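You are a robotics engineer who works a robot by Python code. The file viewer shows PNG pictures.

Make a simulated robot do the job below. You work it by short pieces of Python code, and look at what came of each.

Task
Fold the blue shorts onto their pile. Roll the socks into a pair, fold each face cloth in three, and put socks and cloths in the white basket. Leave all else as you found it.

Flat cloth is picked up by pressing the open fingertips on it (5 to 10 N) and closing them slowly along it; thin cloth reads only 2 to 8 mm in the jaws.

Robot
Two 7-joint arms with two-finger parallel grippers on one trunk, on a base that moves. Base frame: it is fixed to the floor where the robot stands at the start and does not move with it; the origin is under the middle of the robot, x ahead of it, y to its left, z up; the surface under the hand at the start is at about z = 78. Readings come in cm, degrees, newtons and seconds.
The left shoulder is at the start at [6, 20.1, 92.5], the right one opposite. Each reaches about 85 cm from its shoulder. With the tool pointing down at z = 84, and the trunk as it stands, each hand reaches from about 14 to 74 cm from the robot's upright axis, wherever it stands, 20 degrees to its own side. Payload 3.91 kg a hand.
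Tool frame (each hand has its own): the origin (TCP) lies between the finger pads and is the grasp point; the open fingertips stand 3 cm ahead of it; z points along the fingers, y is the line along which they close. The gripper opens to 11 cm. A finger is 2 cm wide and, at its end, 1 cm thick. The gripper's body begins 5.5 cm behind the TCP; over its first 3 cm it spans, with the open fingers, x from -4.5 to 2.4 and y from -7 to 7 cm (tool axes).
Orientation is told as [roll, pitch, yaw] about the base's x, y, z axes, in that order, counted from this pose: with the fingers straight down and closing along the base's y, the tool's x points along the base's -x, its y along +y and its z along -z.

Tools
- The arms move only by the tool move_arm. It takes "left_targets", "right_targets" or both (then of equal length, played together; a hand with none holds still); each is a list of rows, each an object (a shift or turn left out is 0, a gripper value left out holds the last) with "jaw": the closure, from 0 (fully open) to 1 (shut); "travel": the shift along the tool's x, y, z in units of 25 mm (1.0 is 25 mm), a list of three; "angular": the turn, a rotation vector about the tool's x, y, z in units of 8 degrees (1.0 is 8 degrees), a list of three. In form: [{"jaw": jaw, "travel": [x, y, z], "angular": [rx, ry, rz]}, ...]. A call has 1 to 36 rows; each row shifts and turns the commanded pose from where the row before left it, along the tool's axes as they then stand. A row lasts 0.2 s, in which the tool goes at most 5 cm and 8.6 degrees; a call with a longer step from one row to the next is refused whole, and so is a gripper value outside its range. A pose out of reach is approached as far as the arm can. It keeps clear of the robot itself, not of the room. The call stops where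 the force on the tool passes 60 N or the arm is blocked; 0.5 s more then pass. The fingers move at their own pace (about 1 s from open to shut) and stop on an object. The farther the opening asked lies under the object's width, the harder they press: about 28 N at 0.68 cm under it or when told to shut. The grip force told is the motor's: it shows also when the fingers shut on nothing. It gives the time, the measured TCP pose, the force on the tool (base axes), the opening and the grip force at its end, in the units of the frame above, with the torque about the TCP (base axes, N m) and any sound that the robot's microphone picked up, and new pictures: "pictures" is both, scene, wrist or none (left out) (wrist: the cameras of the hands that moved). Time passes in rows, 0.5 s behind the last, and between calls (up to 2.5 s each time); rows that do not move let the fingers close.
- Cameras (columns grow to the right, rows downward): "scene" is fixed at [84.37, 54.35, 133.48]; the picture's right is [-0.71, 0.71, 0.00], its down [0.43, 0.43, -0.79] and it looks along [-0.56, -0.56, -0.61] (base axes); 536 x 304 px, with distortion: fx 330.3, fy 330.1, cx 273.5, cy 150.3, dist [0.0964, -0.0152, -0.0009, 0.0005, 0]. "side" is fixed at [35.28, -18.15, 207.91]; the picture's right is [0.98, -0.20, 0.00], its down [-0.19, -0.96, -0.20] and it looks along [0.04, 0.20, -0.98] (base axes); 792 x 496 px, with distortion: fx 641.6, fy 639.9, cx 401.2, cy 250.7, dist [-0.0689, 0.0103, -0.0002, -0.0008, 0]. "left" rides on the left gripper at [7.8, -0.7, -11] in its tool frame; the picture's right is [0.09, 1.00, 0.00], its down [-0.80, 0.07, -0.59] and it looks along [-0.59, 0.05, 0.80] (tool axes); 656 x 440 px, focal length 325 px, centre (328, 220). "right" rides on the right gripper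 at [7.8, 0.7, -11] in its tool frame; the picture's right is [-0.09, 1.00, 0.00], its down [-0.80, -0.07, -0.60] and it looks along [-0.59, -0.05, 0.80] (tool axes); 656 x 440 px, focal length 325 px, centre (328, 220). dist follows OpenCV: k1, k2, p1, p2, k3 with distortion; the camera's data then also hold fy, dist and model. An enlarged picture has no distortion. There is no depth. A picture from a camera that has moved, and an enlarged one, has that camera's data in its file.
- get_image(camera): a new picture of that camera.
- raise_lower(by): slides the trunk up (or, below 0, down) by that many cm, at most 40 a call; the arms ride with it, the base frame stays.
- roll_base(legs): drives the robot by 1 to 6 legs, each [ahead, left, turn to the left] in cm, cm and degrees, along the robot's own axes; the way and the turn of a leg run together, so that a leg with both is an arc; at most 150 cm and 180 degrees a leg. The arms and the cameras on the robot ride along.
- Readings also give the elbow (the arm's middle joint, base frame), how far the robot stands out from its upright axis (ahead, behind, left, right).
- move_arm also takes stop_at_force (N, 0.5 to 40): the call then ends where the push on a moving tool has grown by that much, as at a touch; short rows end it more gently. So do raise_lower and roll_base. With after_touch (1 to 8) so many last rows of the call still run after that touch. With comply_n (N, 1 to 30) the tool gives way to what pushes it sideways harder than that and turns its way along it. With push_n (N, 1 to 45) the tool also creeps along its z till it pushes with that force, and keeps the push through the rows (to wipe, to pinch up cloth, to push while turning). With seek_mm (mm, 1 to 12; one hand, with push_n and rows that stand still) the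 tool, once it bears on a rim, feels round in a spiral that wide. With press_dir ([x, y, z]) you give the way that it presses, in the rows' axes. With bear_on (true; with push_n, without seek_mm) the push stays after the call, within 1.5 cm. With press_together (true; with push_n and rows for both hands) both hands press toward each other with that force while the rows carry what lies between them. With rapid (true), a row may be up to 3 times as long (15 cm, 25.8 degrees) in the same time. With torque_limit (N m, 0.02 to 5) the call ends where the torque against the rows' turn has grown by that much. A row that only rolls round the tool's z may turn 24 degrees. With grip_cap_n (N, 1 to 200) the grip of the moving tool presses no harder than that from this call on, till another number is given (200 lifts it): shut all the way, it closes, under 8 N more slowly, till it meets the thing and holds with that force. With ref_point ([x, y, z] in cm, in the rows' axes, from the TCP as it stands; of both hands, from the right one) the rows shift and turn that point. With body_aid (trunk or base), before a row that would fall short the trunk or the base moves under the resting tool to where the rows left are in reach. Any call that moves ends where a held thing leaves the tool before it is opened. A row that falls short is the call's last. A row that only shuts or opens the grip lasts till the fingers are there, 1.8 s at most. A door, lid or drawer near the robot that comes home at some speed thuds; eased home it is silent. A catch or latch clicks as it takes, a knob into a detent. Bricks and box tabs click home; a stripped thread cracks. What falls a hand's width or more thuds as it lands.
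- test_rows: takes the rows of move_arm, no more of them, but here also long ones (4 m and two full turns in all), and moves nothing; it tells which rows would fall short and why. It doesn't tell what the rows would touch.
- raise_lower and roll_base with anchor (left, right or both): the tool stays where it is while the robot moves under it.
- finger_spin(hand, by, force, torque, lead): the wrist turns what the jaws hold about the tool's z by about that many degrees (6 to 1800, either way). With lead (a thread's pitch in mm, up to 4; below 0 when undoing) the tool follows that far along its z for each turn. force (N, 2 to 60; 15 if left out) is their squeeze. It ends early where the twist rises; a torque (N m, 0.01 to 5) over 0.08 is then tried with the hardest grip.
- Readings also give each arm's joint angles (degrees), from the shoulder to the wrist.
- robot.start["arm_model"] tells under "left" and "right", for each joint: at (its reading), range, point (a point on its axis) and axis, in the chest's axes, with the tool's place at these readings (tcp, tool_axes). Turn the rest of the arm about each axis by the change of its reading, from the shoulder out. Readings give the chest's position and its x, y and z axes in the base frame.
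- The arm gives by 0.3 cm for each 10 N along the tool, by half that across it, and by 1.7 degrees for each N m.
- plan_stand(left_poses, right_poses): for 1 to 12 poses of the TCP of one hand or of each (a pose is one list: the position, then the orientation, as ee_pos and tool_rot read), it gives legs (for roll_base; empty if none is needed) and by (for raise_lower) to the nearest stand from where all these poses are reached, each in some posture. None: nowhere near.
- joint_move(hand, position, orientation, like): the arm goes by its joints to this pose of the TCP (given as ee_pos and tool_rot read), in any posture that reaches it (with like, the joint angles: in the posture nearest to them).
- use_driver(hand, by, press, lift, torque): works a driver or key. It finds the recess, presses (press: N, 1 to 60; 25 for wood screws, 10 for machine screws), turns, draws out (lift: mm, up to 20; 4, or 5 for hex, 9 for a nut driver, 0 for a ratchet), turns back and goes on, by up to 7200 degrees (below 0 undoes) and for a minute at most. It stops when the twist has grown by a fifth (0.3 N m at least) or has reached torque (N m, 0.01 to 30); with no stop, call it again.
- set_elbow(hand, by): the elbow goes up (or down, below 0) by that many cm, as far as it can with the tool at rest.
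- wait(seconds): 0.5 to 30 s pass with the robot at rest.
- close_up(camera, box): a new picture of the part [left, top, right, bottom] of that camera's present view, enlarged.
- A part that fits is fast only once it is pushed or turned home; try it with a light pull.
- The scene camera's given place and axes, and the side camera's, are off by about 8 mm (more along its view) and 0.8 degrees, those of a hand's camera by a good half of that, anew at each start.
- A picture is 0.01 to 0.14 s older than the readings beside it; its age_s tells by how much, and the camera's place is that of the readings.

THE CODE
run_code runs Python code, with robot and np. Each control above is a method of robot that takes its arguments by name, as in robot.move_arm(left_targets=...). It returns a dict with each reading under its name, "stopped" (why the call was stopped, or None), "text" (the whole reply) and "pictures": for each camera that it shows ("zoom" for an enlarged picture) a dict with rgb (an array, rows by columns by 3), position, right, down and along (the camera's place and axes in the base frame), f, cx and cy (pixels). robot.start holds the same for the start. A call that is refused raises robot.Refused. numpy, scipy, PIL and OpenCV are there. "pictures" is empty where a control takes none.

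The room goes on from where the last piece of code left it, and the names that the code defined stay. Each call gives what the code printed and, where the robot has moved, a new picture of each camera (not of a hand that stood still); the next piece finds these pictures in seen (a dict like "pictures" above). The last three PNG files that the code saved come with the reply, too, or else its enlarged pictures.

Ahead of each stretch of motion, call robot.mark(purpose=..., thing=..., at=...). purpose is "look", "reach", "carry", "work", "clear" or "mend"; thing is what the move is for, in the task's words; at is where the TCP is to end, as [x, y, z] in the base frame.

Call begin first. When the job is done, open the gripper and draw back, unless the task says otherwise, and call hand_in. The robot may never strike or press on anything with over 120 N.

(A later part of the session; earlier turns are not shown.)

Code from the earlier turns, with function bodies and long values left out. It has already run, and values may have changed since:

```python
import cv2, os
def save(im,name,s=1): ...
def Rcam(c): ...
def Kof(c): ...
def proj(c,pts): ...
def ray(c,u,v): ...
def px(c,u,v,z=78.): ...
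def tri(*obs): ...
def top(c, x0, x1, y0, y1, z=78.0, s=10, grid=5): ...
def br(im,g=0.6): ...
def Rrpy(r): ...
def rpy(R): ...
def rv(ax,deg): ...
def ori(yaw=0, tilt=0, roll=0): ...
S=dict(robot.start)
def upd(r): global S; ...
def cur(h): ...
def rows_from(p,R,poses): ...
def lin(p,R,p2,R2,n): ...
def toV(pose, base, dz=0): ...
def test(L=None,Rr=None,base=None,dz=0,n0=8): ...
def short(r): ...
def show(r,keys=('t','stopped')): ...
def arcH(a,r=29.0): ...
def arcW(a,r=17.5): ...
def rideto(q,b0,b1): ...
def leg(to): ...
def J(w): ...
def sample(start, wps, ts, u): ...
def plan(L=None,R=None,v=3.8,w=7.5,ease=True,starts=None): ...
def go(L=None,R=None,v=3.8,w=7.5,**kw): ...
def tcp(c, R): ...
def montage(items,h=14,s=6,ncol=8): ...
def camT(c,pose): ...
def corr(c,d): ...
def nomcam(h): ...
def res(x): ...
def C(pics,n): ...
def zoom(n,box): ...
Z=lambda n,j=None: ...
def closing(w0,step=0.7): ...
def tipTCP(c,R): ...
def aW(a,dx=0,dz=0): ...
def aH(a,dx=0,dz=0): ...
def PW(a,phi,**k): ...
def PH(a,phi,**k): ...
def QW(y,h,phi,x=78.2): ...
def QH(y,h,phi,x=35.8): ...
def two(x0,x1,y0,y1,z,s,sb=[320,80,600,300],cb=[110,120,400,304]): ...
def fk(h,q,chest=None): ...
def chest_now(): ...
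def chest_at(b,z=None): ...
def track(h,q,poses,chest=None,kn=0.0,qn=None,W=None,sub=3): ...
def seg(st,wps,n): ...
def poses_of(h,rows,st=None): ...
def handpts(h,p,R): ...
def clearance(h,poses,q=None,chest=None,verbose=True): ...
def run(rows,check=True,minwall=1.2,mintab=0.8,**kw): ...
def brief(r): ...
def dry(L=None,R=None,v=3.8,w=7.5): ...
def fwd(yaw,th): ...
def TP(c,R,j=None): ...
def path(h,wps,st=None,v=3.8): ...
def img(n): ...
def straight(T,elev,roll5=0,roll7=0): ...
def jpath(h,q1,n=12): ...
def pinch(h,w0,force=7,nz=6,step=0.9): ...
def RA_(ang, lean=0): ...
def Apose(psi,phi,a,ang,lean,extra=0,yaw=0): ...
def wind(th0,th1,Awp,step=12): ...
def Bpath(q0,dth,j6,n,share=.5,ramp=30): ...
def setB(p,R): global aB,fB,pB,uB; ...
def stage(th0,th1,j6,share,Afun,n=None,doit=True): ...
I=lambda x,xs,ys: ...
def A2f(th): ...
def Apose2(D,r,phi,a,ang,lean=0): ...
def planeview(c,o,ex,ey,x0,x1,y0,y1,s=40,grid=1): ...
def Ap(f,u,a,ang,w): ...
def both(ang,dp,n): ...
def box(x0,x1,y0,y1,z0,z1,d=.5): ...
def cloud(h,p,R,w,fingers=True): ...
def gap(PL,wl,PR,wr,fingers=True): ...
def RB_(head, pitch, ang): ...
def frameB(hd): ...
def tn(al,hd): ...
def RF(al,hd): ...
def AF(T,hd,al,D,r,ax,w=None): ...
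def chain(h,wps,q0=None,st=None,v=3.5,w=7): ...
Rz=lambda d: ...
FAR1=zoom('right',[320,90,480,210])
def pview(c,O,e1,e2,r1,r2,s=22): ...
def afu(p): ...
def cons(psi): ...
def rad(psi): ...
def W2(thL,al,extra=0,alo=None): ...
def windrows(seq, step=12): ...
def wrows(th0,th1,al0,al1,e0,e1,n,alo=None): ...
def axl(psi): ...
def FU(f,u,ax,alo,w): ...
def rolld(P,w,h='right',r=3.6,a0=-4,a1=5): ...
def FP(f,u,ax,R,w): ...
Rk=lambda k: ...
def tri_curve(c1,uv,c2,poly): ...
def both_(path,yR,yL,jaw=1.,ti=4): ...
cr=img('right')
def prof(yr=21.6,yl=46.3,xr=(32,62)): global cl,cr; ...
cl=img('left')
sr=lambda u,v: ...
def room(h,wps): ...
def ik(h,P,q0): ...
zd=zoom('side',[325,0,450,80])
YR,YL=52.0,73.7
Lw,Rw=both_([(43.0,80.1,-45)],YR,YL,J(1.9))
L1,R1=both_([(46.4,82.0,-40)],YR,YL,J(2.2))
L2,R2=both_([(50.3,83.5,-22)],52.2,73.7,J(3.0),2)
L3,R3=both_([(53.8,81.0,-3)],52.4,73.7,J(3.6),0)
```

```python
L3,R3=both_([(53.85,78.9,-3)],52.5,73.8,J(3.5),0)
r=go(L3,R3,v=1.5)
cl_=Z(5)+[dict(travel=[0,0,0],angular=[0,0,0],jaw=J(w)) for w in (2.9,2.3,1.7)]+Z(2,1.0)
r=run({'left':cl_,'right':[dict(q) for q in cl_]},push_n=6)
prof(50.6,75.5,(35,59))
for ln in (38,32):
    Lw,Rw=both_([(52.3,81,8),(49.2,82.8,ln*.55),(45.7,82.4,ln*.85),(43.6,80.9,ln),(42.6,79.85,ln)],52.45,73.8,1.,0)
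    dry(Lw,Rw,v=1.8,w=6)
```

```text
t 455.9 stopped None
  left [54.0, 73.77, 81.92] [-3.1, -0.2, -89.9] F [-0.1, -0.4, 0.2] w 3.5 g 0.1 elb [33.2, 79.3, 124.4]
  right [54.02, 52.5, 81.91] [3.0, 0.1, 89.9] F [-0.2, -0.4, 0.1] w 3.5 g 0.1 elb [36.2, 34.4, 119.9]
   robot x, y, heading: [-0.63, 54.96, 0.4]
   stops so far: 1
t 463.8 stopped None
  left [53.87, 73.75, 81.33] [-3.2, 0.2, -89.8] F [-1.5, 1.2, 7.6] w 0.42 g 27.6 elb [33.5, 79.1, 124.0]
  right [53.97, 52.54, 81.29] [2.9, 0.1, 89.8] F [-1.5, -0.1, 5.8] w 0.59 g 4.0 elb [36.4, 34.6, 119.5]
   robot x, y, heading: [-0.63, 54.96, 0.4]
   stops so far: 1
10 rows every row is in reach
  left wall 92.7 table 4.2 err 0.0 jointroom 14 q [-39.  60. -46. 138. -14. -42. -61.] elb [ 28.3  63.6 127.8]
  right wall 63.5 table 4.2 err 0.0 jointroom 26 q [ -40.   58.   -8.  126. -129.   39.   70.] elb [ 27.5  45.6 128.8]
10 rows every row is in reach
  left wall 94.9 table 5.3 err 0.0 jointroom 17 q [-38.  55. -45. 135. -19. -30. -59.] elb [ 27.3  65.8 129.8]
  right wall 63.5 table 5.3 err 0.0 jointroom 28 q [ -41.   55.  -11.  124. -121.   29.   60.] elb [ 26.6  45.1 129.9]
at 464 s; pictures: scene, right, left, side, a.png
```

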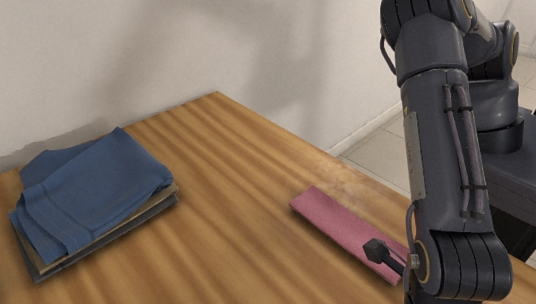

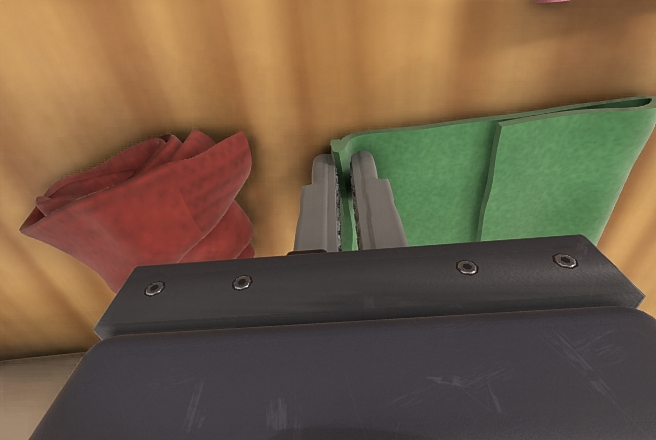

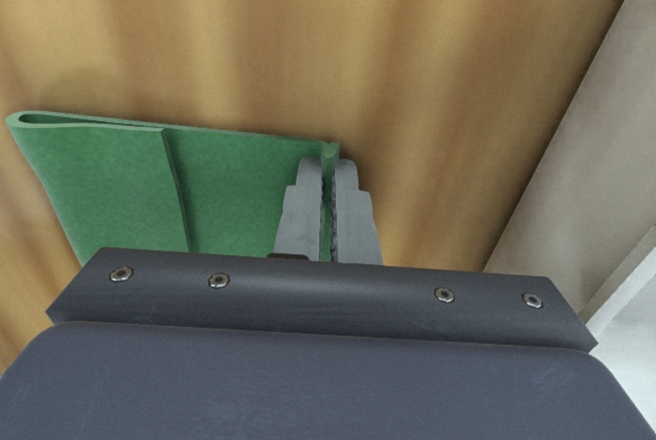

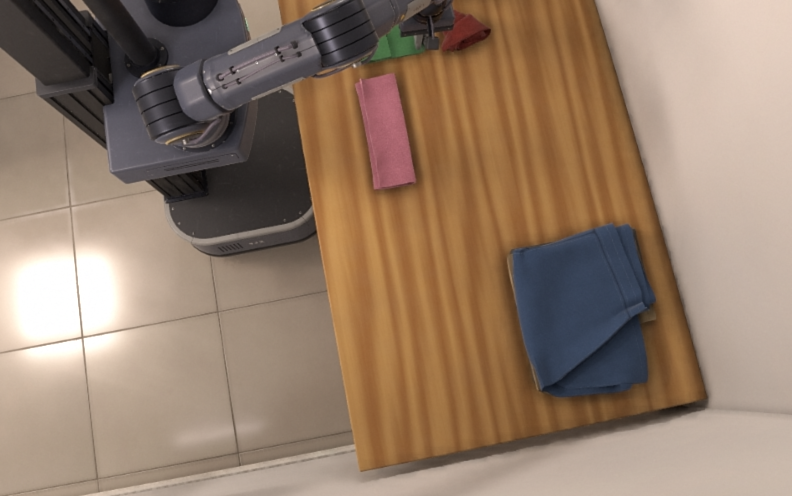

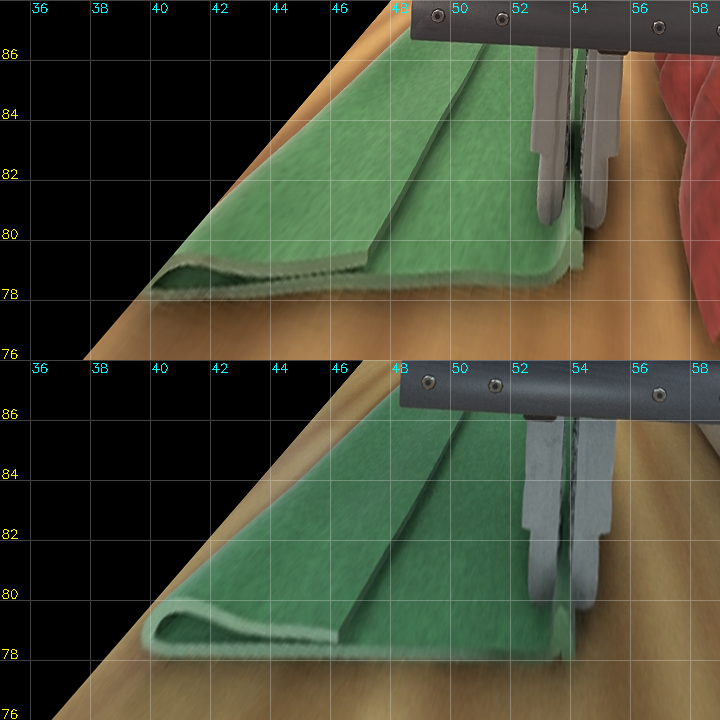

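```python
ln=35
Lw,Rw=both_([(52.3,81,8),(49.2,82.8,ln*.55),(45.7,82.4,ln*.85),(43.5,80.9,ln),(42.4,79.9,ln)],52.45,73.8,1.,0)
robot.mark(purpose='work',thing='green face cloth',at=[float(x) for x in Rw[-1][0]])
r=go(Lw,Rw,v=1.8,w=6)
prof(50.6,75.5,(33,53)); a0=cv2.imread('a.png')
Lw,Rw=both_([(42.3,80.6,ln)],52.45,73.8,J(2.2),0)
robot.mark(purpose='clear',thing='green face cloth',at=[37.,52.5,86.5])
r=run({'left':rows_from(*cur('left'),Lw)+Z(2,J(2.2)),'right':rows_from(*cur('right'),Rw)+Z(2,J(2.2))})
L1,R1=both_([(39.8,81.5,ln-6),(38.6,84,ln-14)],52.45,73.8,J(2.6),0)
r=go(L1,R1,v=1.8)
prof(50.6,75.5,(33,53)); cv2.imwrite('a.png',np.hstack([a0,cv2.imread('a.png')]))
```

```text
t 466.8 stopped None
  left [40.77, 73.77, 82.07] [34.8, -0.2, -90.4] F [1.4, -0.1, -0.4] w 0.42 g 27.8 elb [27.7, 64.7, 128.8]
  right [40.66, 52.35, 82.13] [-35.1, 0.0, 90.3] F [0.0, -0.2, -0.1] w 0.59 g 3.4 elb [27.5, 44.8, 129.2]
   robot x, y, heading: [-0.63, 54.96, 0.4]
   stops so far: 1
t 467.6 stopped None
  left [40.55, 73.81, 83.03] [35.1, 0.1, -89.9] F [1.6, -0.3, -1.0] w 2.2 g 0.1 elb [26.7, 64.7, 129.7]
  right [40.59, 52.45, 83.01] [-35.0, 0.0, 89.7] F [-0.4, -0.4, -0.3] w 2.17 g 0.1 elb [26.7, 44.7, 130.0]
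   robot x, y, heading: [-0.62, 54.96, 0.4]
   stops so far: 1
t 468.9 stopped None
  left [37.5, 73.8, 86.82] [21.5, -0.2, -89.8] F [1.2, -0.2, -1.0] w 2.62 g 0.1 elb [20.5, 72.5, 135.7]
  right [37.48, 52.43, 86.85] [-21.1, 0.1, 90.3] F [0.1, -0.4, -0.2] w 2.59 g 0.0 elb [21.9, 41.9, 134.3]
   robot x, y, heading: [-0.62, 54.96, 0.4]
   stops so far: 1
at 469 s; pictures: scene, right, left, side, a.png
```

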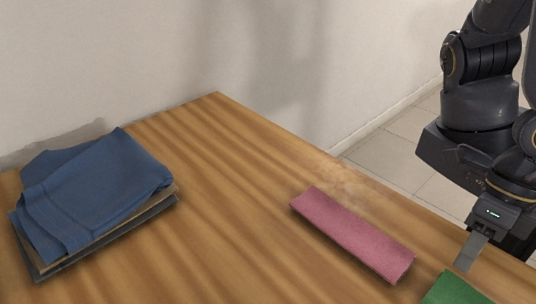

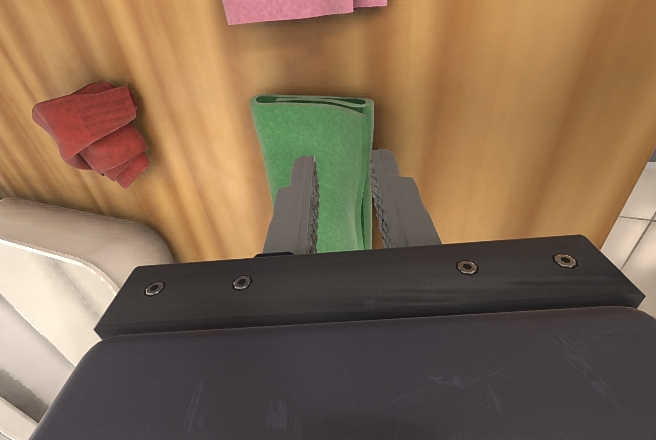

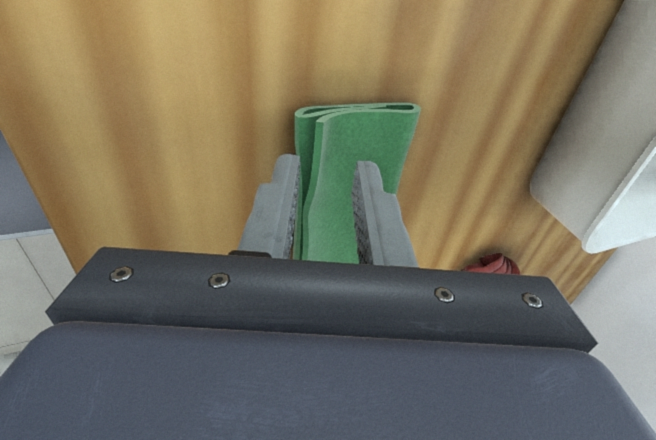

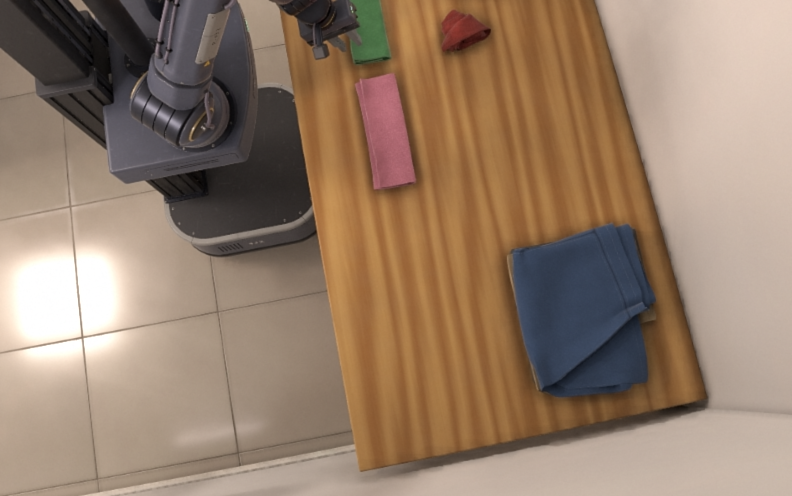

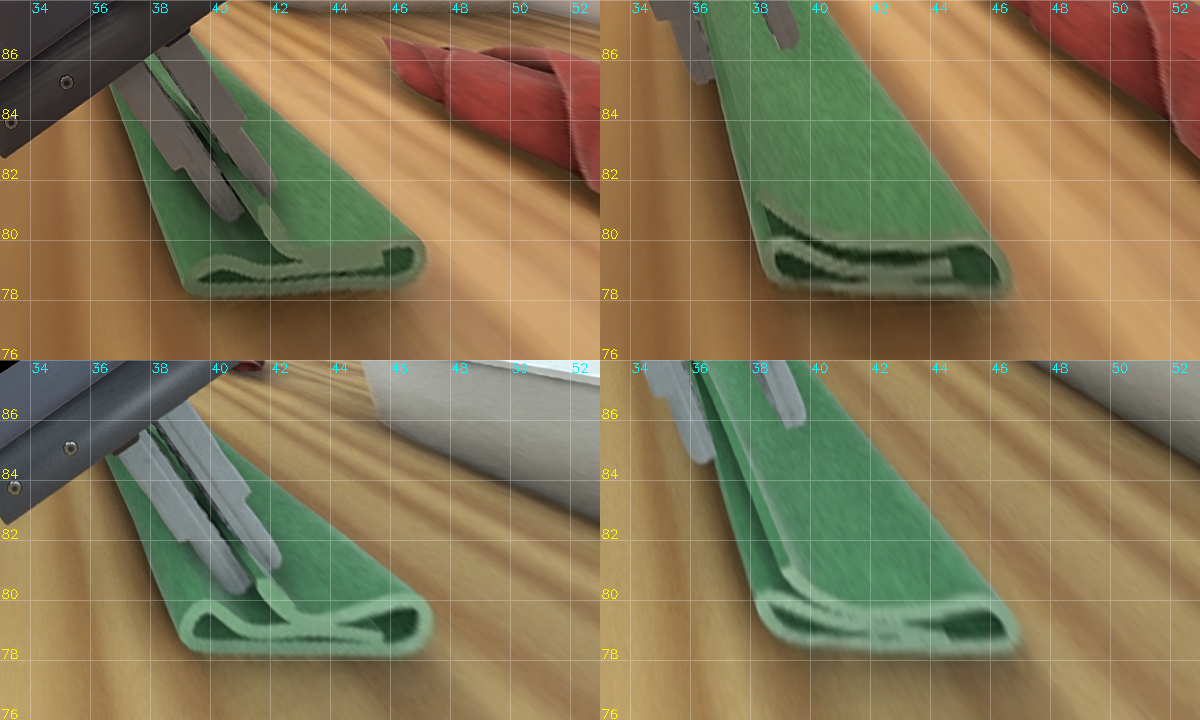

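```python
Lw=[TP([42,82,90],rv([0,1,0],-10)@ori(-60,0),J(3.4)),TP([53,95,92],ori(-15,0),J(5))]
Rw=[TP([41,42,90],rv([0,1,0],-10)@ori(90,12),J(3.4)),TP([46,28,93],ori(90,42),J(4.5))]
dry(Lw,Rw,3.6); print(room('right',Rw))
robot.mark(purpose='reach',thing='yellow face cloth',at=[float(x) for x in Lw[-1][0]])
r=go(Lw,Rw,3.6)
Y1c=img('left'); Yz=zoom('left',[190,30,480,260]); save(br(Yz,.9),'b.png',1.6)
save(top(Y1c,42,68,84,106,81.5,35),'a.png')
```

```text
12 rows every row is in reach
  left wall 99.0 table 12.4 err 0.0 jointroom 17 q [ -2.  42. -36.  73.   5.  63. -41.] elb [ 28.   82.8 129.7]
  right wall 40.3 table 12.5 err 0.0 jointroom 26 q [  49.   37.   34.   88.    1.   67. -109.] elb [ 18.8  11.2 125.7]
(26.305279422188207, array([  49.,   37.,   35.,   88.,    1.,   67., -109.]), array([ 19.,  11., 126.]))
t 472.4 stopped None
  left [53.05, 94.87, 94.98] [0.1, 0.2, -15.1] F [0.2, -0.1, -0.2] w 4.93 g 0.0 elb [27.8, 82.7, 129.7]
  right [46.1, 25.99, 95.08] [0.0, -42.3, 89.9] F [0.1, 0.2, 0.0] w 4.38 g 0.0 elb [18.8, 11.4, 125.9]
   robot x, y, heading: [-0.63, 54.96, 0.4]
   stops so far: 1
at 472 s; pictures: scene, right, left, side, b.png, a.png
```

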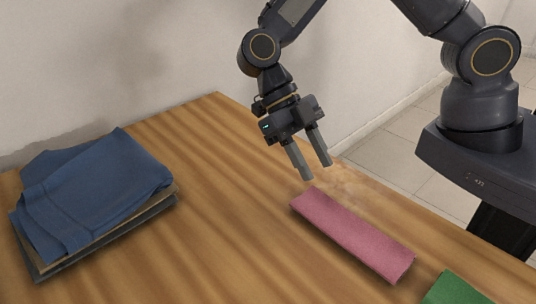

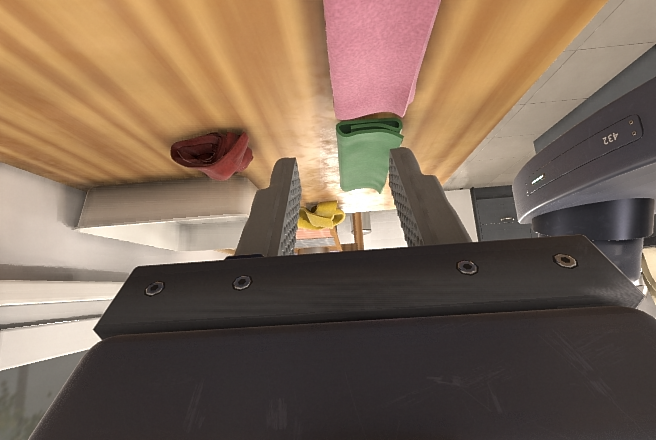

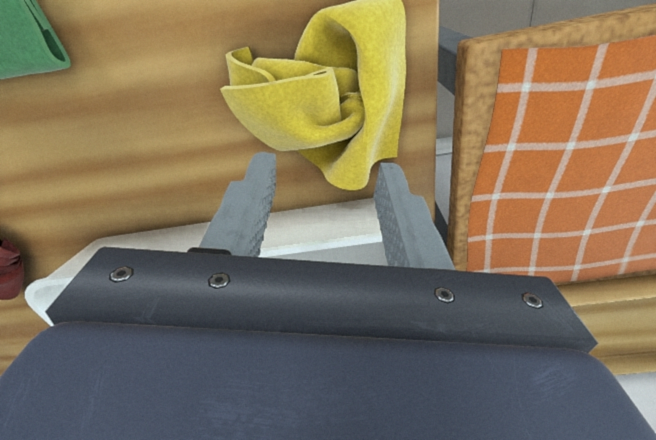

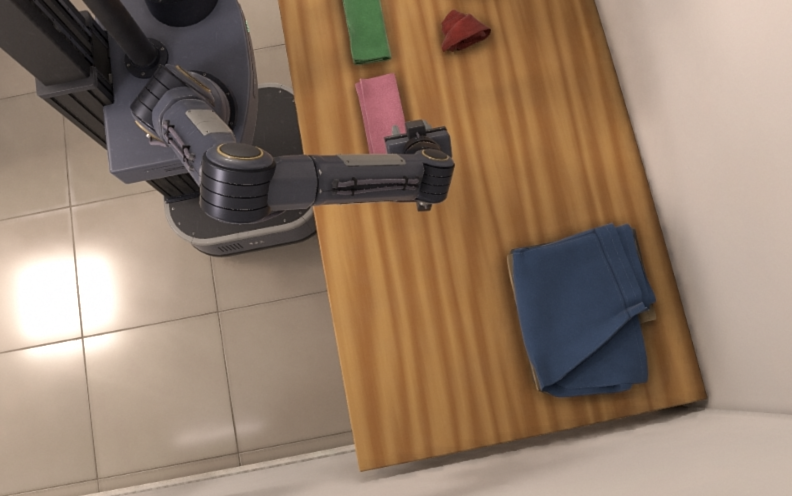

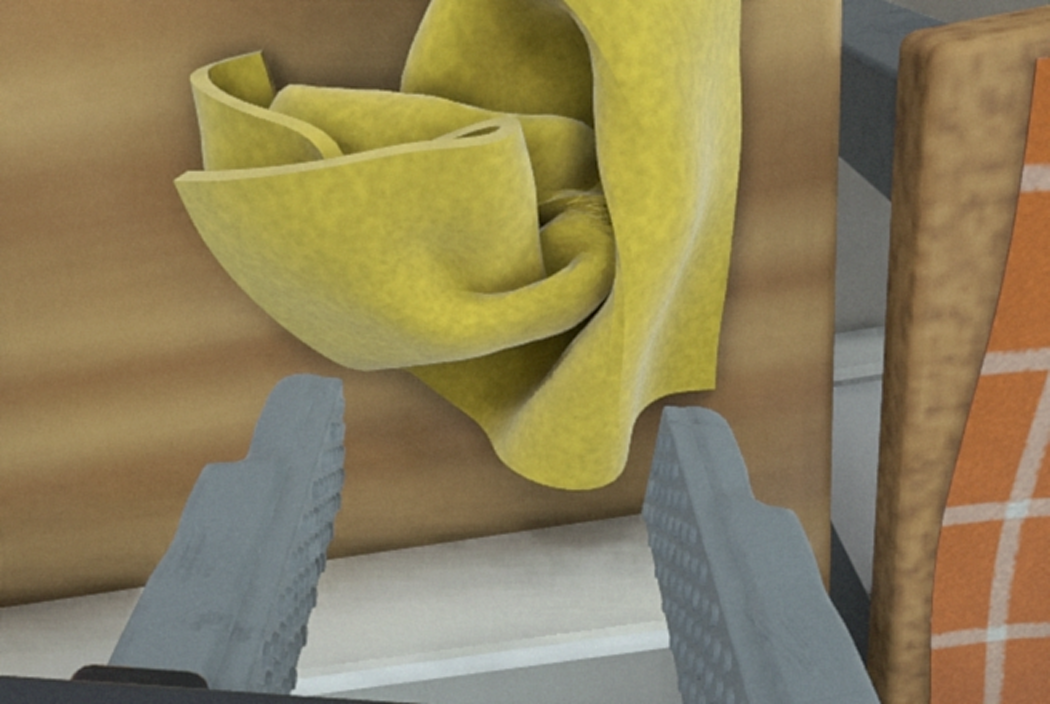

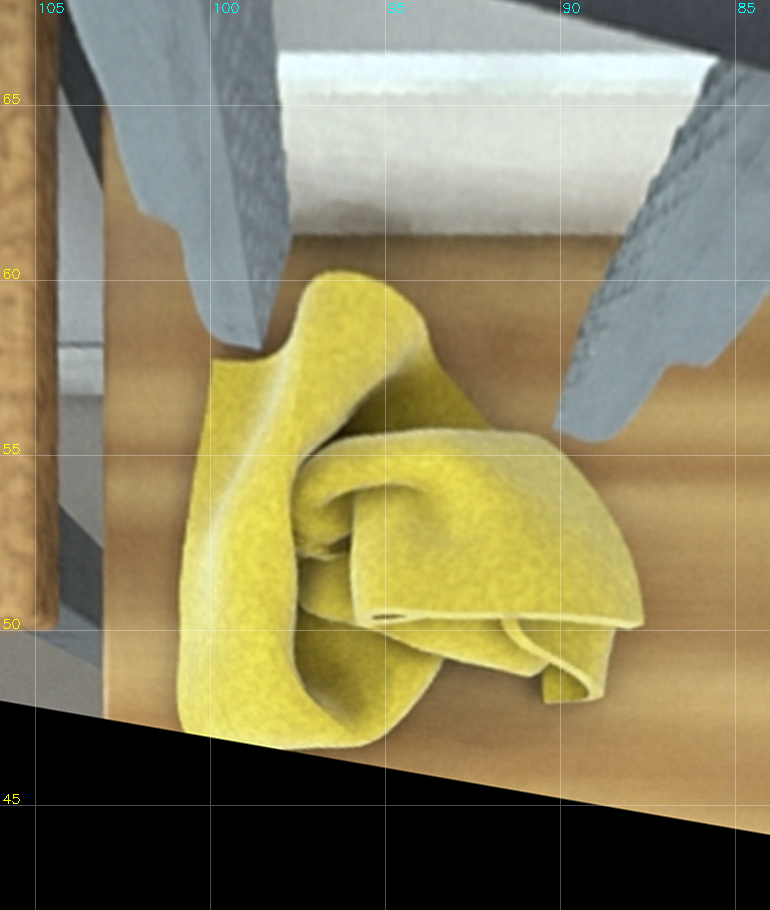

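```python
Yr=zoom('right',[292,192,358,236]); save(br(Yr,.9),'a.png',1.5)
print('Y1',tri((Yz,175/1.6,180/1.6),(FAR1,545/1.5,233/1.5)))
E1=np.array([(175,180),(300,168),(420,145),(500,118),(520,125)])/1.6
for uv in [(548,195),(555,165),(575,152)]: print('E1',tri_curve(FAR1,np.array(uv)/1.5,Yz,E1))
E2=np.array([(175,180),(200,240),(250,305),(320,355),(380,370),(420,375),(490,435),(520,475),(580,490)])/1.6
for uv in [(590,240),(640,260),(690,285),(750,280)]: print('E2',tri_curve(FAR1,np.array(uv)/1.5,Yz,E2))
print('Y0',tri((Yz,262/1.6,52/1.6),(FAR1,513/1.5,308/1.5)), 'Y3',px(Yz,715/1.6,388/1.6,78.3))
```

```text
Y1 (array([49.72, 88.09, 82.74]), [0.24, 0.24])
E1 (array([49.58, 88.64, 84.28]), 0.09)
E1 (array([49.64, 90.31, 85.04]), 0.0)
E1 (array([50.14, 95.93, 83.61]), 0.14)
E2 (array([51.49, 88.11, 82.39]), 0.0)
E2 (array([53.74, 88.58, 81.28]), 0.02)
E2 (array([56.08, 89.93, 79.54]), 0.01)
E2 (array([58.88, 92.97, 78.55]), 0.0)
Y0 (array([48.2 , 89.77, 78.26]), [0.09, 0.09]) Y3 [ 59.34 100.45  78.3 ]
at 472 s; pictures: a.png
```

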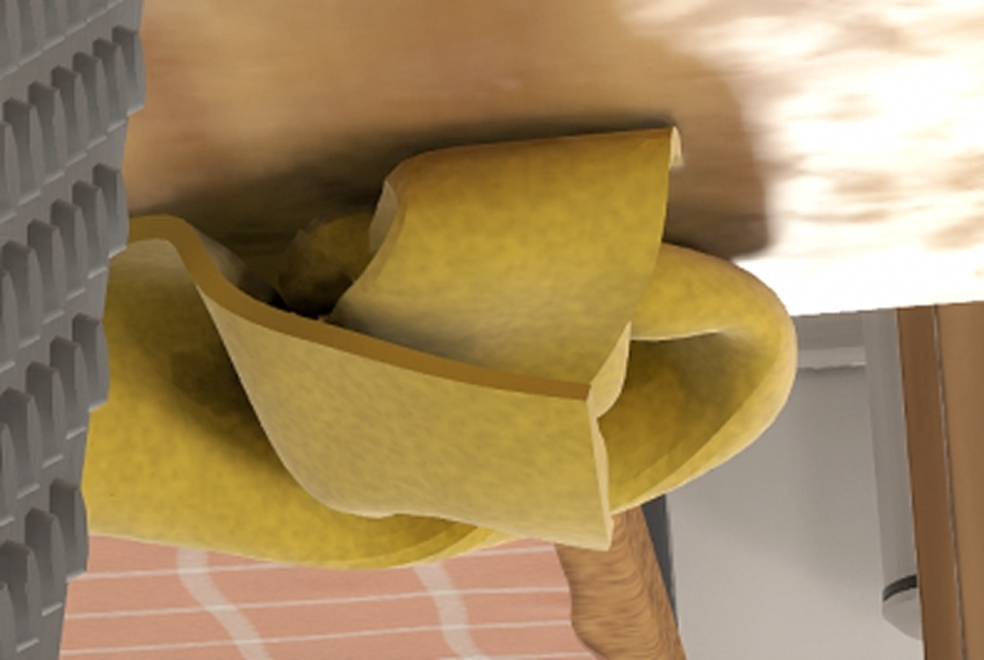

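```python
Y1,e=tri((Yz,178/1.6,180/1.6),(Yr,590/1.5,395/1.5)); print(Y1,e,'E1 end',tri((Yz,518/1.6,122/1.6),(Yr,608/1.5,545/1.5)))
for uv in [(520,385),(450,368),(370,345)]: print('E2',tri_curve(Yr,np.array(uv)/1.5,Yz,E2))
LE=np.array([(262,52),(220,62),(196,76),(210,95),(245,110),(290,122),(320,140),(335,156)])/1.6
for uv in [(668,180),(660,260),(645,305),(625,335)]: print('loop edge',tri_curve(Yr,np.array(uv)/1.5,Yz,LE))
Og=fwd(90,64); zg=Og[:,2]; nrm=np.array([-zg[2],0,zg[0]])
tg=Y1+np.array([0,1.35,0])+2.2*zg+0.75*nrm; print(tg)
Lw=[TP([48,91,88.5],fwd(45,32),J(3.2)),TP(tg-5*zg,Og,J(2.6)),TP(tg,Og,J(2.6))]
dry(L=Lw,v=3,w=8); o,ps=chain('left',Lw); print([np.round(q[0]).astype(int).tolist() for q in o[::3]+[o[-1]]])
```

```text
[49.87 88.11 82.54] [0.14, 0.14] E1 end (array([49.95, 95.88, 83.56]), [0.01, 0.01])
E2 (array([50.82, 88.  , 82.29]), 0.01)
E2 (array([51.94, 88.07, 81.91]), 0.01)
E2 (array([53.19, 88.3 , 81.38]), 0.02)
loop edge (array([48.27, 88.82, 78.93]), 0.0)
loop edge (array([48.48, 88.64, 80.28]), 0.0)
loop edge (array([48.8 , 89.14, 80.89]), 0.0)
loop edge (array([49.18, 89.94, 81.18]), 0.0)
[52.17612526 89.46       82.24967901]
18 rows every row is in reach
  left wall 99.0 table 1.7 err 0.0 jointroom 22 q [ 87.  78.  65. 121.   3. -38.  -8.] elb [  7.8 108.5 100.9]
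[[-3, 40, -36, 76, 6, 61, -39], [-5, 33, -38, 91, 14, 45, -29], [-5, 27, -36, 105, 24, 28, -23], [8, 23, -21, 117, 43, 8, -27], [70, 32, 47, 124, 35, -15, -23], [88, 56, 65, 129, 16, -32, -12], [90, 77, 66, 125, 3, -38, -8], [87, 78, 65, 121, 3, -38, -8]]
at 472 s; pictures: scene, side
```

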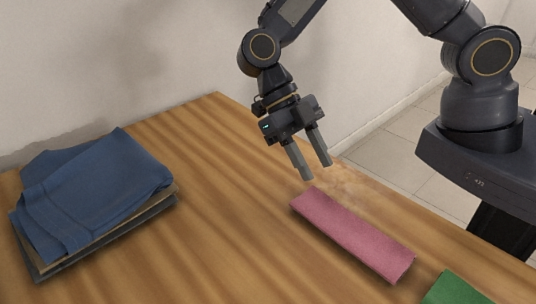

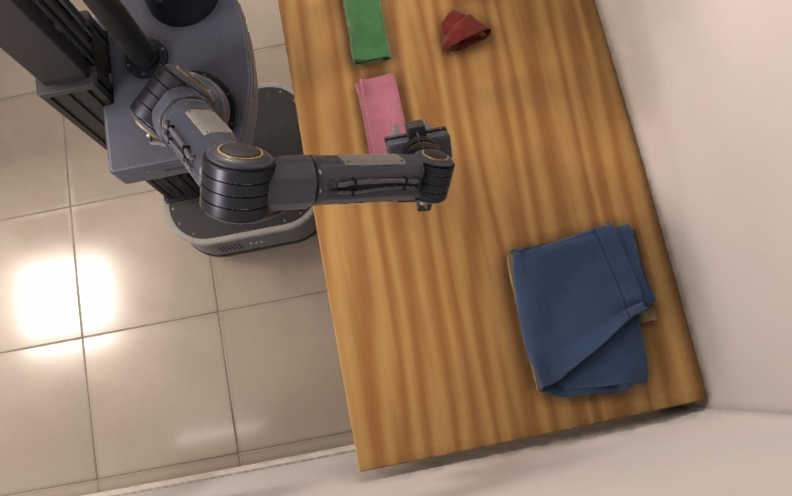

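```python
cl0=img('left')
save(br(cl0,0.8),'a.png',1.5)
save(top(cl0,40,68,80,106,z=80,s=28,grid=2),'b.png')
print({k:v for k,v in S.items() if k not in('text','pictures')})
```

```text
{'stopped': None, 't': 472.4, 'left_ee_pos': [53.05, 94.87, 94.98], 'left_tool_rot': [0.1, 0.2, -15.1], 'left_wrist_force': [0.2, -0.1, -0.2], 'left_moment': [0.02, 0.04, 0.01], 'left_width': 4.93, 'left_gripper_force': 0.0, 'left_joint angles': [-3.3, 41.5, -36.2, 73.0, 5.1, 63.1, -41.0], 'left_elbow': [27.8, 82.7, 129.7], 'right_ee_pos': [46.1, 25.99, 95.08], 'right_tool_rot': [0.0, -42.3, 89.9], 'right_wrist_force': [0.1, 0.2, 0.0], 'right_moment': [-0.04, -0.01, 0.02], 'right_width': 4.38, 'right_gripper_force': 0.0, 'right_joint angles': [49.0, 36.3, 33.9, 88.9, 1.8, 67.1, -110.0], 'right_elbow': [18.8, 11.4, 125.9], 'trunk travel left (down, up)': [-49.9, 9.1], 'robot x, y, heading': [-0.63, 54.96, 0.4], 'stands out': [59.0, 29.0, 46.0, 50.0], 'chest position': [-0.2, 54.99, 105.49], 'chest axes': [[1.0, 0.0025, -0.0022], [-0.0025, 1.0, 0.0003], [0.0022, -0.0003, 1.0]], 'arm_model': {'left': {'at': [-2.22, 1.16, -0.04, 93.24, -19.99, 86.5, 3.59], 'range': [[-129.0, 129.0], [-84.0, 118.0], [-147.0, 147.0], [2.0, 152.0], [-164.0, 164.0], [-115.0, 115.0], [-172.0, 172.0]], 'point': [[5.88, 14.58, -15.08], [5.86, 20.09, 0.04], [6.05, 23.55, 9.57], [6.5, 31.63, 31.8], [16.45, 31.01, 31.23], [37.59, 29.7, 30.01], [37.61, 29.69, 23.01]], 'axis': [[-0.0014, 0.3424, 0.9396], [0.0393, 0.9389, -0.342], [-0.0188, -0.3415, -0.9397], [0.0385, 0.9389, -0.342], [-0.9964, 0.0619, 0.0576], [0.0619, 0.9981, -0.0007], [-0.0035, 0.001, 1.0]], 'slides': [False, False, False, False, False, False, False], 'tcp': [37.66, 29.68, 9.51], 'tool_axes': [[-1.0, -0.0008, -0.0035], [-0.0008, 1.0, -0.001], [0.0035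, -0.001, -1.0]]}, 'right': {'at': [-28.66, 28.31, 6.2, 80.48, -19.52, 83.5, 38.76], 'range': [[-129.0, 129.0], [-84.0, 118.0], [-147.0, 147.0], [2.0, 152.0], [-164.0, 164.0], [-115.0, 115.0], [-172.0, 172.0]], 'point': [[5.88, -14.67, -15.1], [5.86, -20.19, 0.02], [10.07, -21.09, 9.2], [19.88, -23.19, 30.63], [27.62, -16.99, 29.52], [44.07, -3.8, 27.15], [44.08, -3.8, 20.15]], 'axis': [[0.0014, 0.3435, -0.9392], [-0.4801, 0.8241, 0.3006], [0.4147, -0.0888, 0.9056], [-0.5608, 0.7588, 0.3312], [0.7753, 0.6217, -0.1114], [-0.6256, 0.7801, -0.001], [0.002, 0.0004, -1.0]], 'slides': [False, False, False, False, False, False, False], 'tcp': [44.11, -3.79, 6.65], 'tool_axes': [[-1.0, 0.0005, -0.002], [0.0005, 1.0, 0.0004], [0.002, 0.0004, -1.0]]}}, "left joints allow a turn about the tool's z of": [150.0, -240.0], "right joints allow a turn about the tool's z of": [310.0, -110.0], 'left_mean force': [1.54, -0.36, -0.85], 'right_mean force': [-0.03, -0.44, -0.16], 'the right forearm leant on something, up to 30 N': '', 'stops so far': 1, 'stopped in row 3 (right hand)': 'the arm was blocked; the commanded pose is now the measured one', 'stopped in row 9 (right hand)': 'the held thing left the tool; the commanded pose is now the measured one', 'stopped in row 7 (right hand)': 'the held thing left the tool; the commanded pose is now the measured one'}
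at 472 s; pictures: a.png, b.png
```

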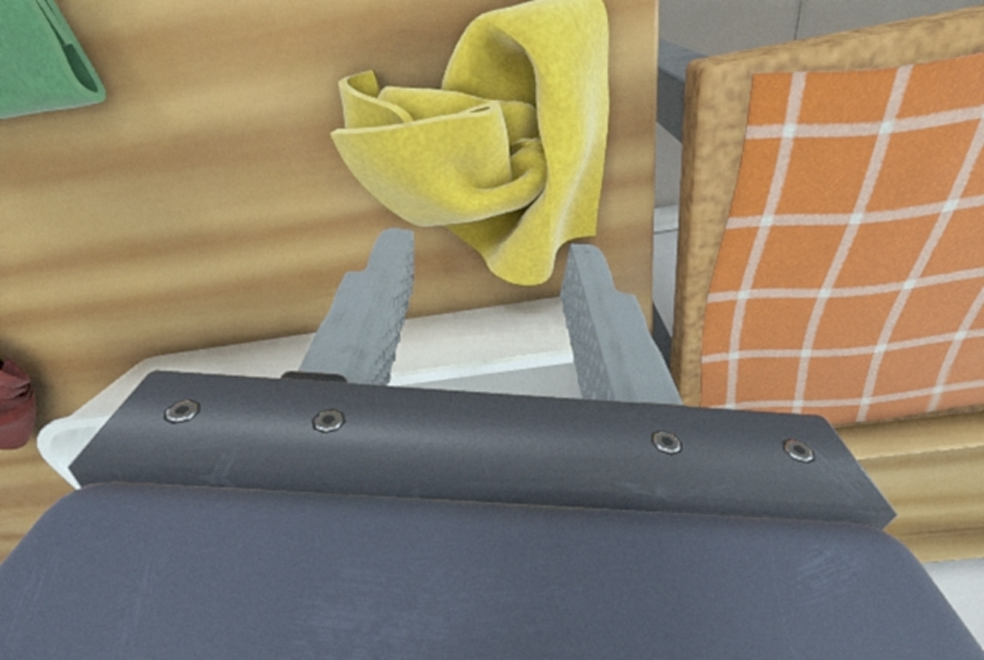

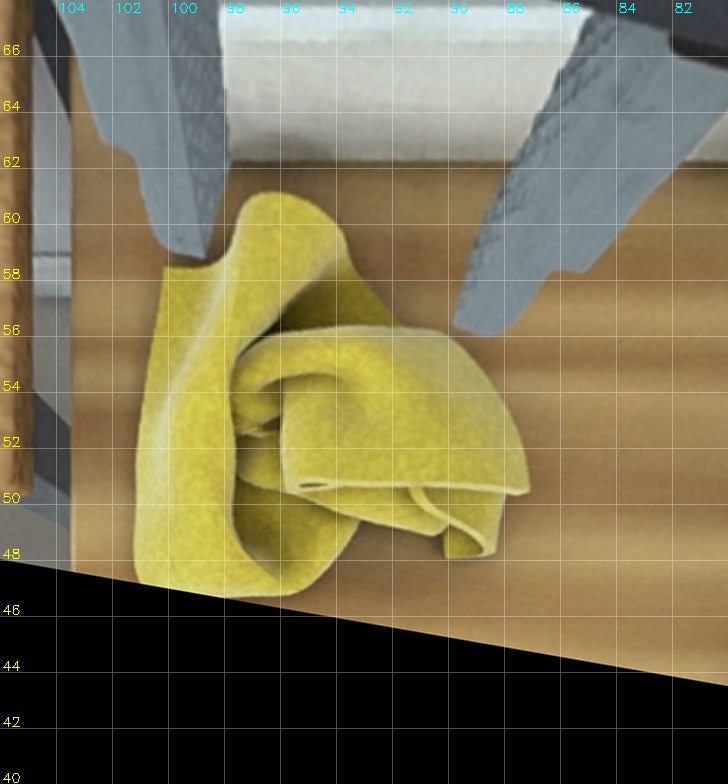

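```python
Og=fwd(90,64); zg=Og[:,2]; tg=np.array([52.18,89.46,82.25])
Lw=[TP([48,91,88.5],fwd(45,32),J(3.2)),TP(tg-5*zg,Og,J(2.6))]
dry(L=Lw)
robot.mark(purpose='reach',thing='yellow face cloth',at=[float(x) for x in tg-3*zg])
r=go(L=Lw)
cl1=img('left'); save(br(cl1,0.8),'a.png',1.5)
```

```text
18 rows every row is in reach
  left wall 99.0 table 3.9 err 0.0 jointroom 22 q [ 94.  74.  67. 130.   3. -38.  -8.] elb [  3.5 108.7 103.1]
t 476.7 stopped None
  left [45.02, 89.54, 85.81] [-63.9, 0.2, 90.1] F [2.2, -0.8, -1.8] w 2.62 g 0.1 elb [3.3, 108.8, 103.0]
  right [46.1, 26.04, 95.11] [0.0, -42.2, 89.9] F [0.2, 0.0, 0.2] w 4.38 g 0.0 elb [18.9, 11.4, 125.9]
   robot x, y, heading: [-0.63, 54.96, 0.4]
   stops so far: 1
at 477 s; pictures: scene, left, side, a.png
```

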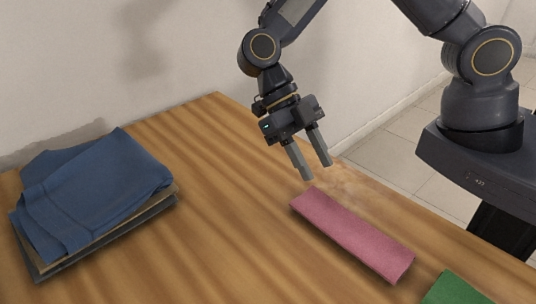

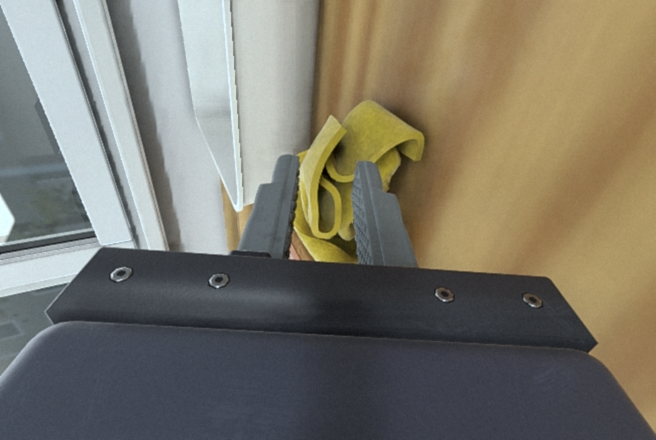

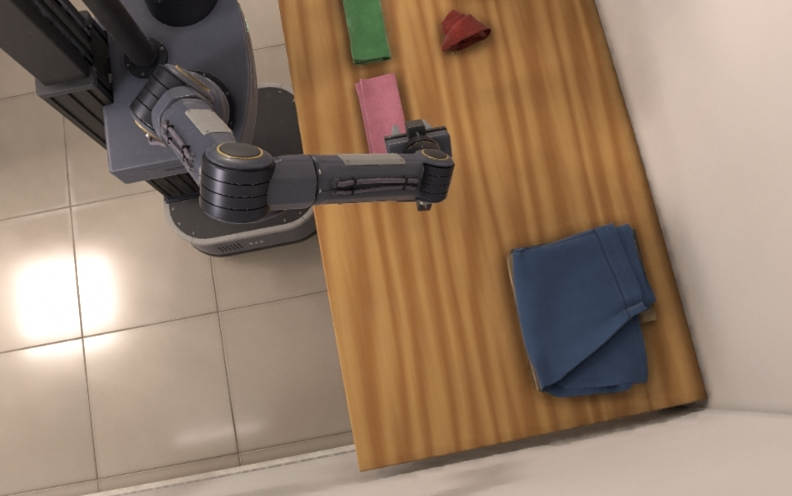

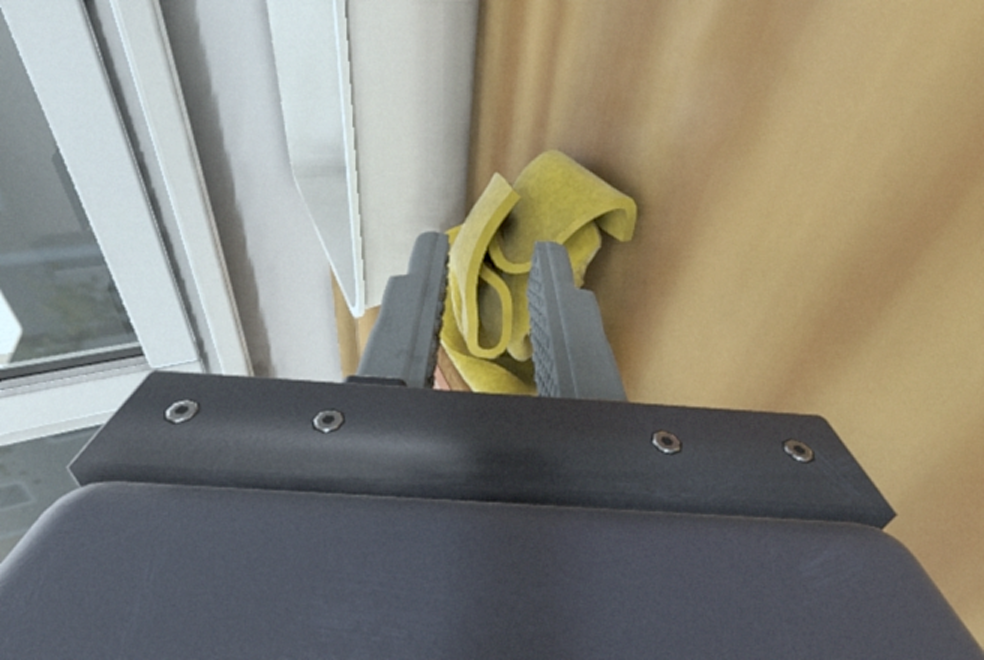

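```python
z1=zoom('left',[260,90,440,270]); print(z1['rgb'].shape)
im=br(z1,0.8)
save(im,'a.png',1.5)
print(proj(cl1,[[49.87,88.11,82.54]]), proj(z1,[[49.87,88.11,82.54]])*1.5)
# finger outlines at the target
def fing(tip,R,w):
    out=[]
    for s in(-1,1):
        for d in (0,):
            q=[tip+R@np.array([x,s*(w/2+y),-d]) for x,y in((-1,0),(1,0),(1,1),(-1,1),(-1,0))]
            out.append(np.array(q))
    return out
im2=cv2.resize(im,None,fx=1.5,fy=1.5,interpolation=cv2.INTER_CUBIC).copy()
for tp,col in((tg,(255,0,0)),(tg-2.6*zg,(0,0,255))):
    for q in fing(tp,Og,2.6):
        cv2.polylines(im2,[np.int32(proj(z1,q)*1.5)],False,col,1)
save(im2,'b.png')
```

```text
(440, 656, 3)
[[342.680822   129.29022681]] [[465.12591402 144.12077153]]
at 477 s; pictures: a.png, b.png
```

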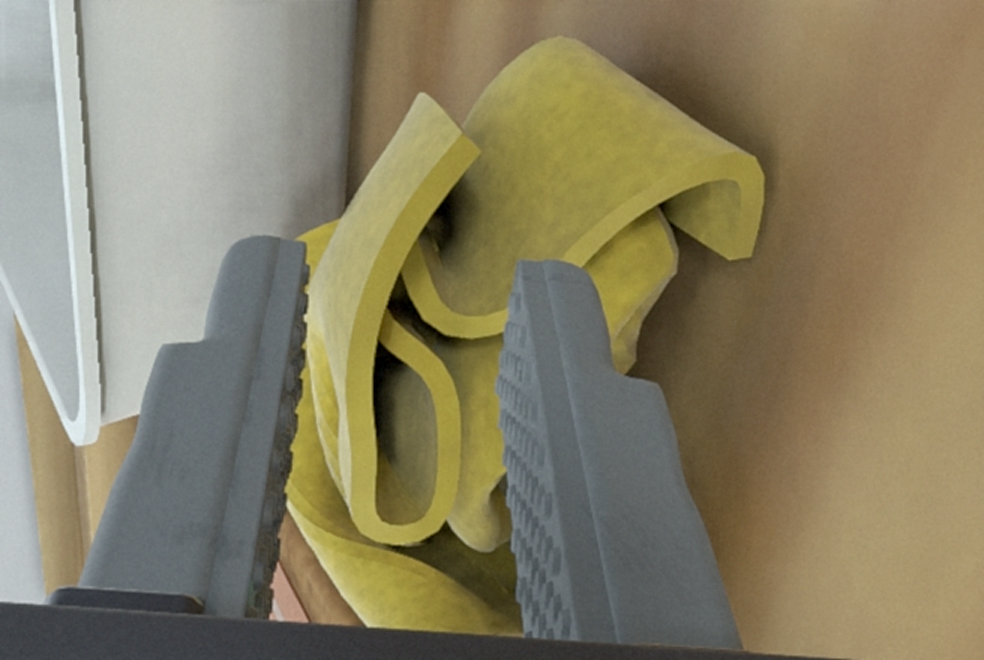

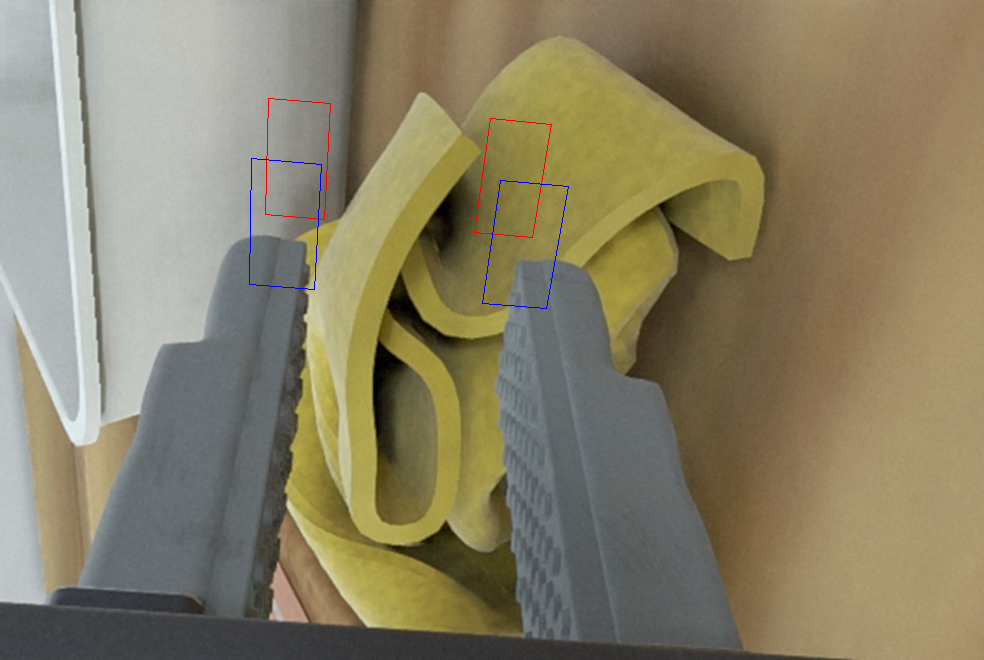

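```python
polyU=np.array([(343,80),(352,90),(368,98),(385,103),(400,110),(410,119),(414,124)])/1.5
for uv in [(745,165),(690,175),(620,220),(575,255),(500,322),(465,328),(435,312),(412,275),(415,250)]:
    print(uv,tri_curve(z1,np.array(uv)/1.5,cl0,polyU))
polyE=np.array([(332,131),(370,128),(412,122),(450,115),(495,104)])/1.5
for uv in [(470,145),(430,192),(395,245),(370,300),(362,400),(365,500)]:
    print('E1',uv,tri_curve(z1,np.array(uv)/1.5,cl0,polyE))
```

```text
(745, 165) (array([49.49, 88.72, 77.41]), 0.0)
(690, 175) (array([48.9 , 88.56, 79.01]), 0.04)
(620, 220) (array([48.49, 88.92, 80.54]), 0.0)
(575, 255) (array([49.14, 89.76, 80.75]), 0.0)
(500, 322) (array([49.6 , 91.05, 81.63]), 0.0)
(465, 328) (array([49.14, 90.77, 82.56]), 0.0)
(435, 312) (array([48.25, 89.86, 83.65]), 0.01)
(412, 275) (array([48.44, 89.66, 83.79]), 0.31)
(415, 250) (array([48.47, 89.46, 83.68]), 0.46)
E1 (470, 145) (array([49.95, 88.16, 82.41]), 0.0)
E1 (430, 192) (array([49.88, 88.8 , 83.03]), 0.0)
E1 (395, 245) (array([49.84, 89.56, 83.56]), 0.01)
E1 (370, 300) (array([49.83, 90.43, 83.9 ]), 0.01)
E1 (362, 400) (array([49.93, 92.32, 83.83]), 0.01)
E1 (365, 500) (array([49.94, 94.42, 83.61]), 0.0)
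at 477 s; pictures: none, as the robot has not moved
```

```python
tg=np.array([52.15,89.4,82.4])
r=go(L=[TP(tg,Og,J(2.6))],v=1.8)
z2=zoom('left',[260,90,440,270]); save(br(z2,0.8),'a.png',1.3)
```

```text
t 478.5 stopped None
  left [49.44, 89.45, 83.72] [-64.1, -0.2, 89.9] F [2.1, -0.8, -1.8] w 2.62 g 0.1 elb [7.61, 108.6, 101.0]
  right [46.09, 26.03, 95.09] [0.0, -42.2, 89.9] F [0.2, -0.2, -0.2] w 4.38 g 0.1 elb [18.9, 11.4, 125.9]
   robot x, y, heading: [-0.63, 54.96, 0.4]
   stops so far: 1
at 479 s; pictures: scene, left, side, a.png
```

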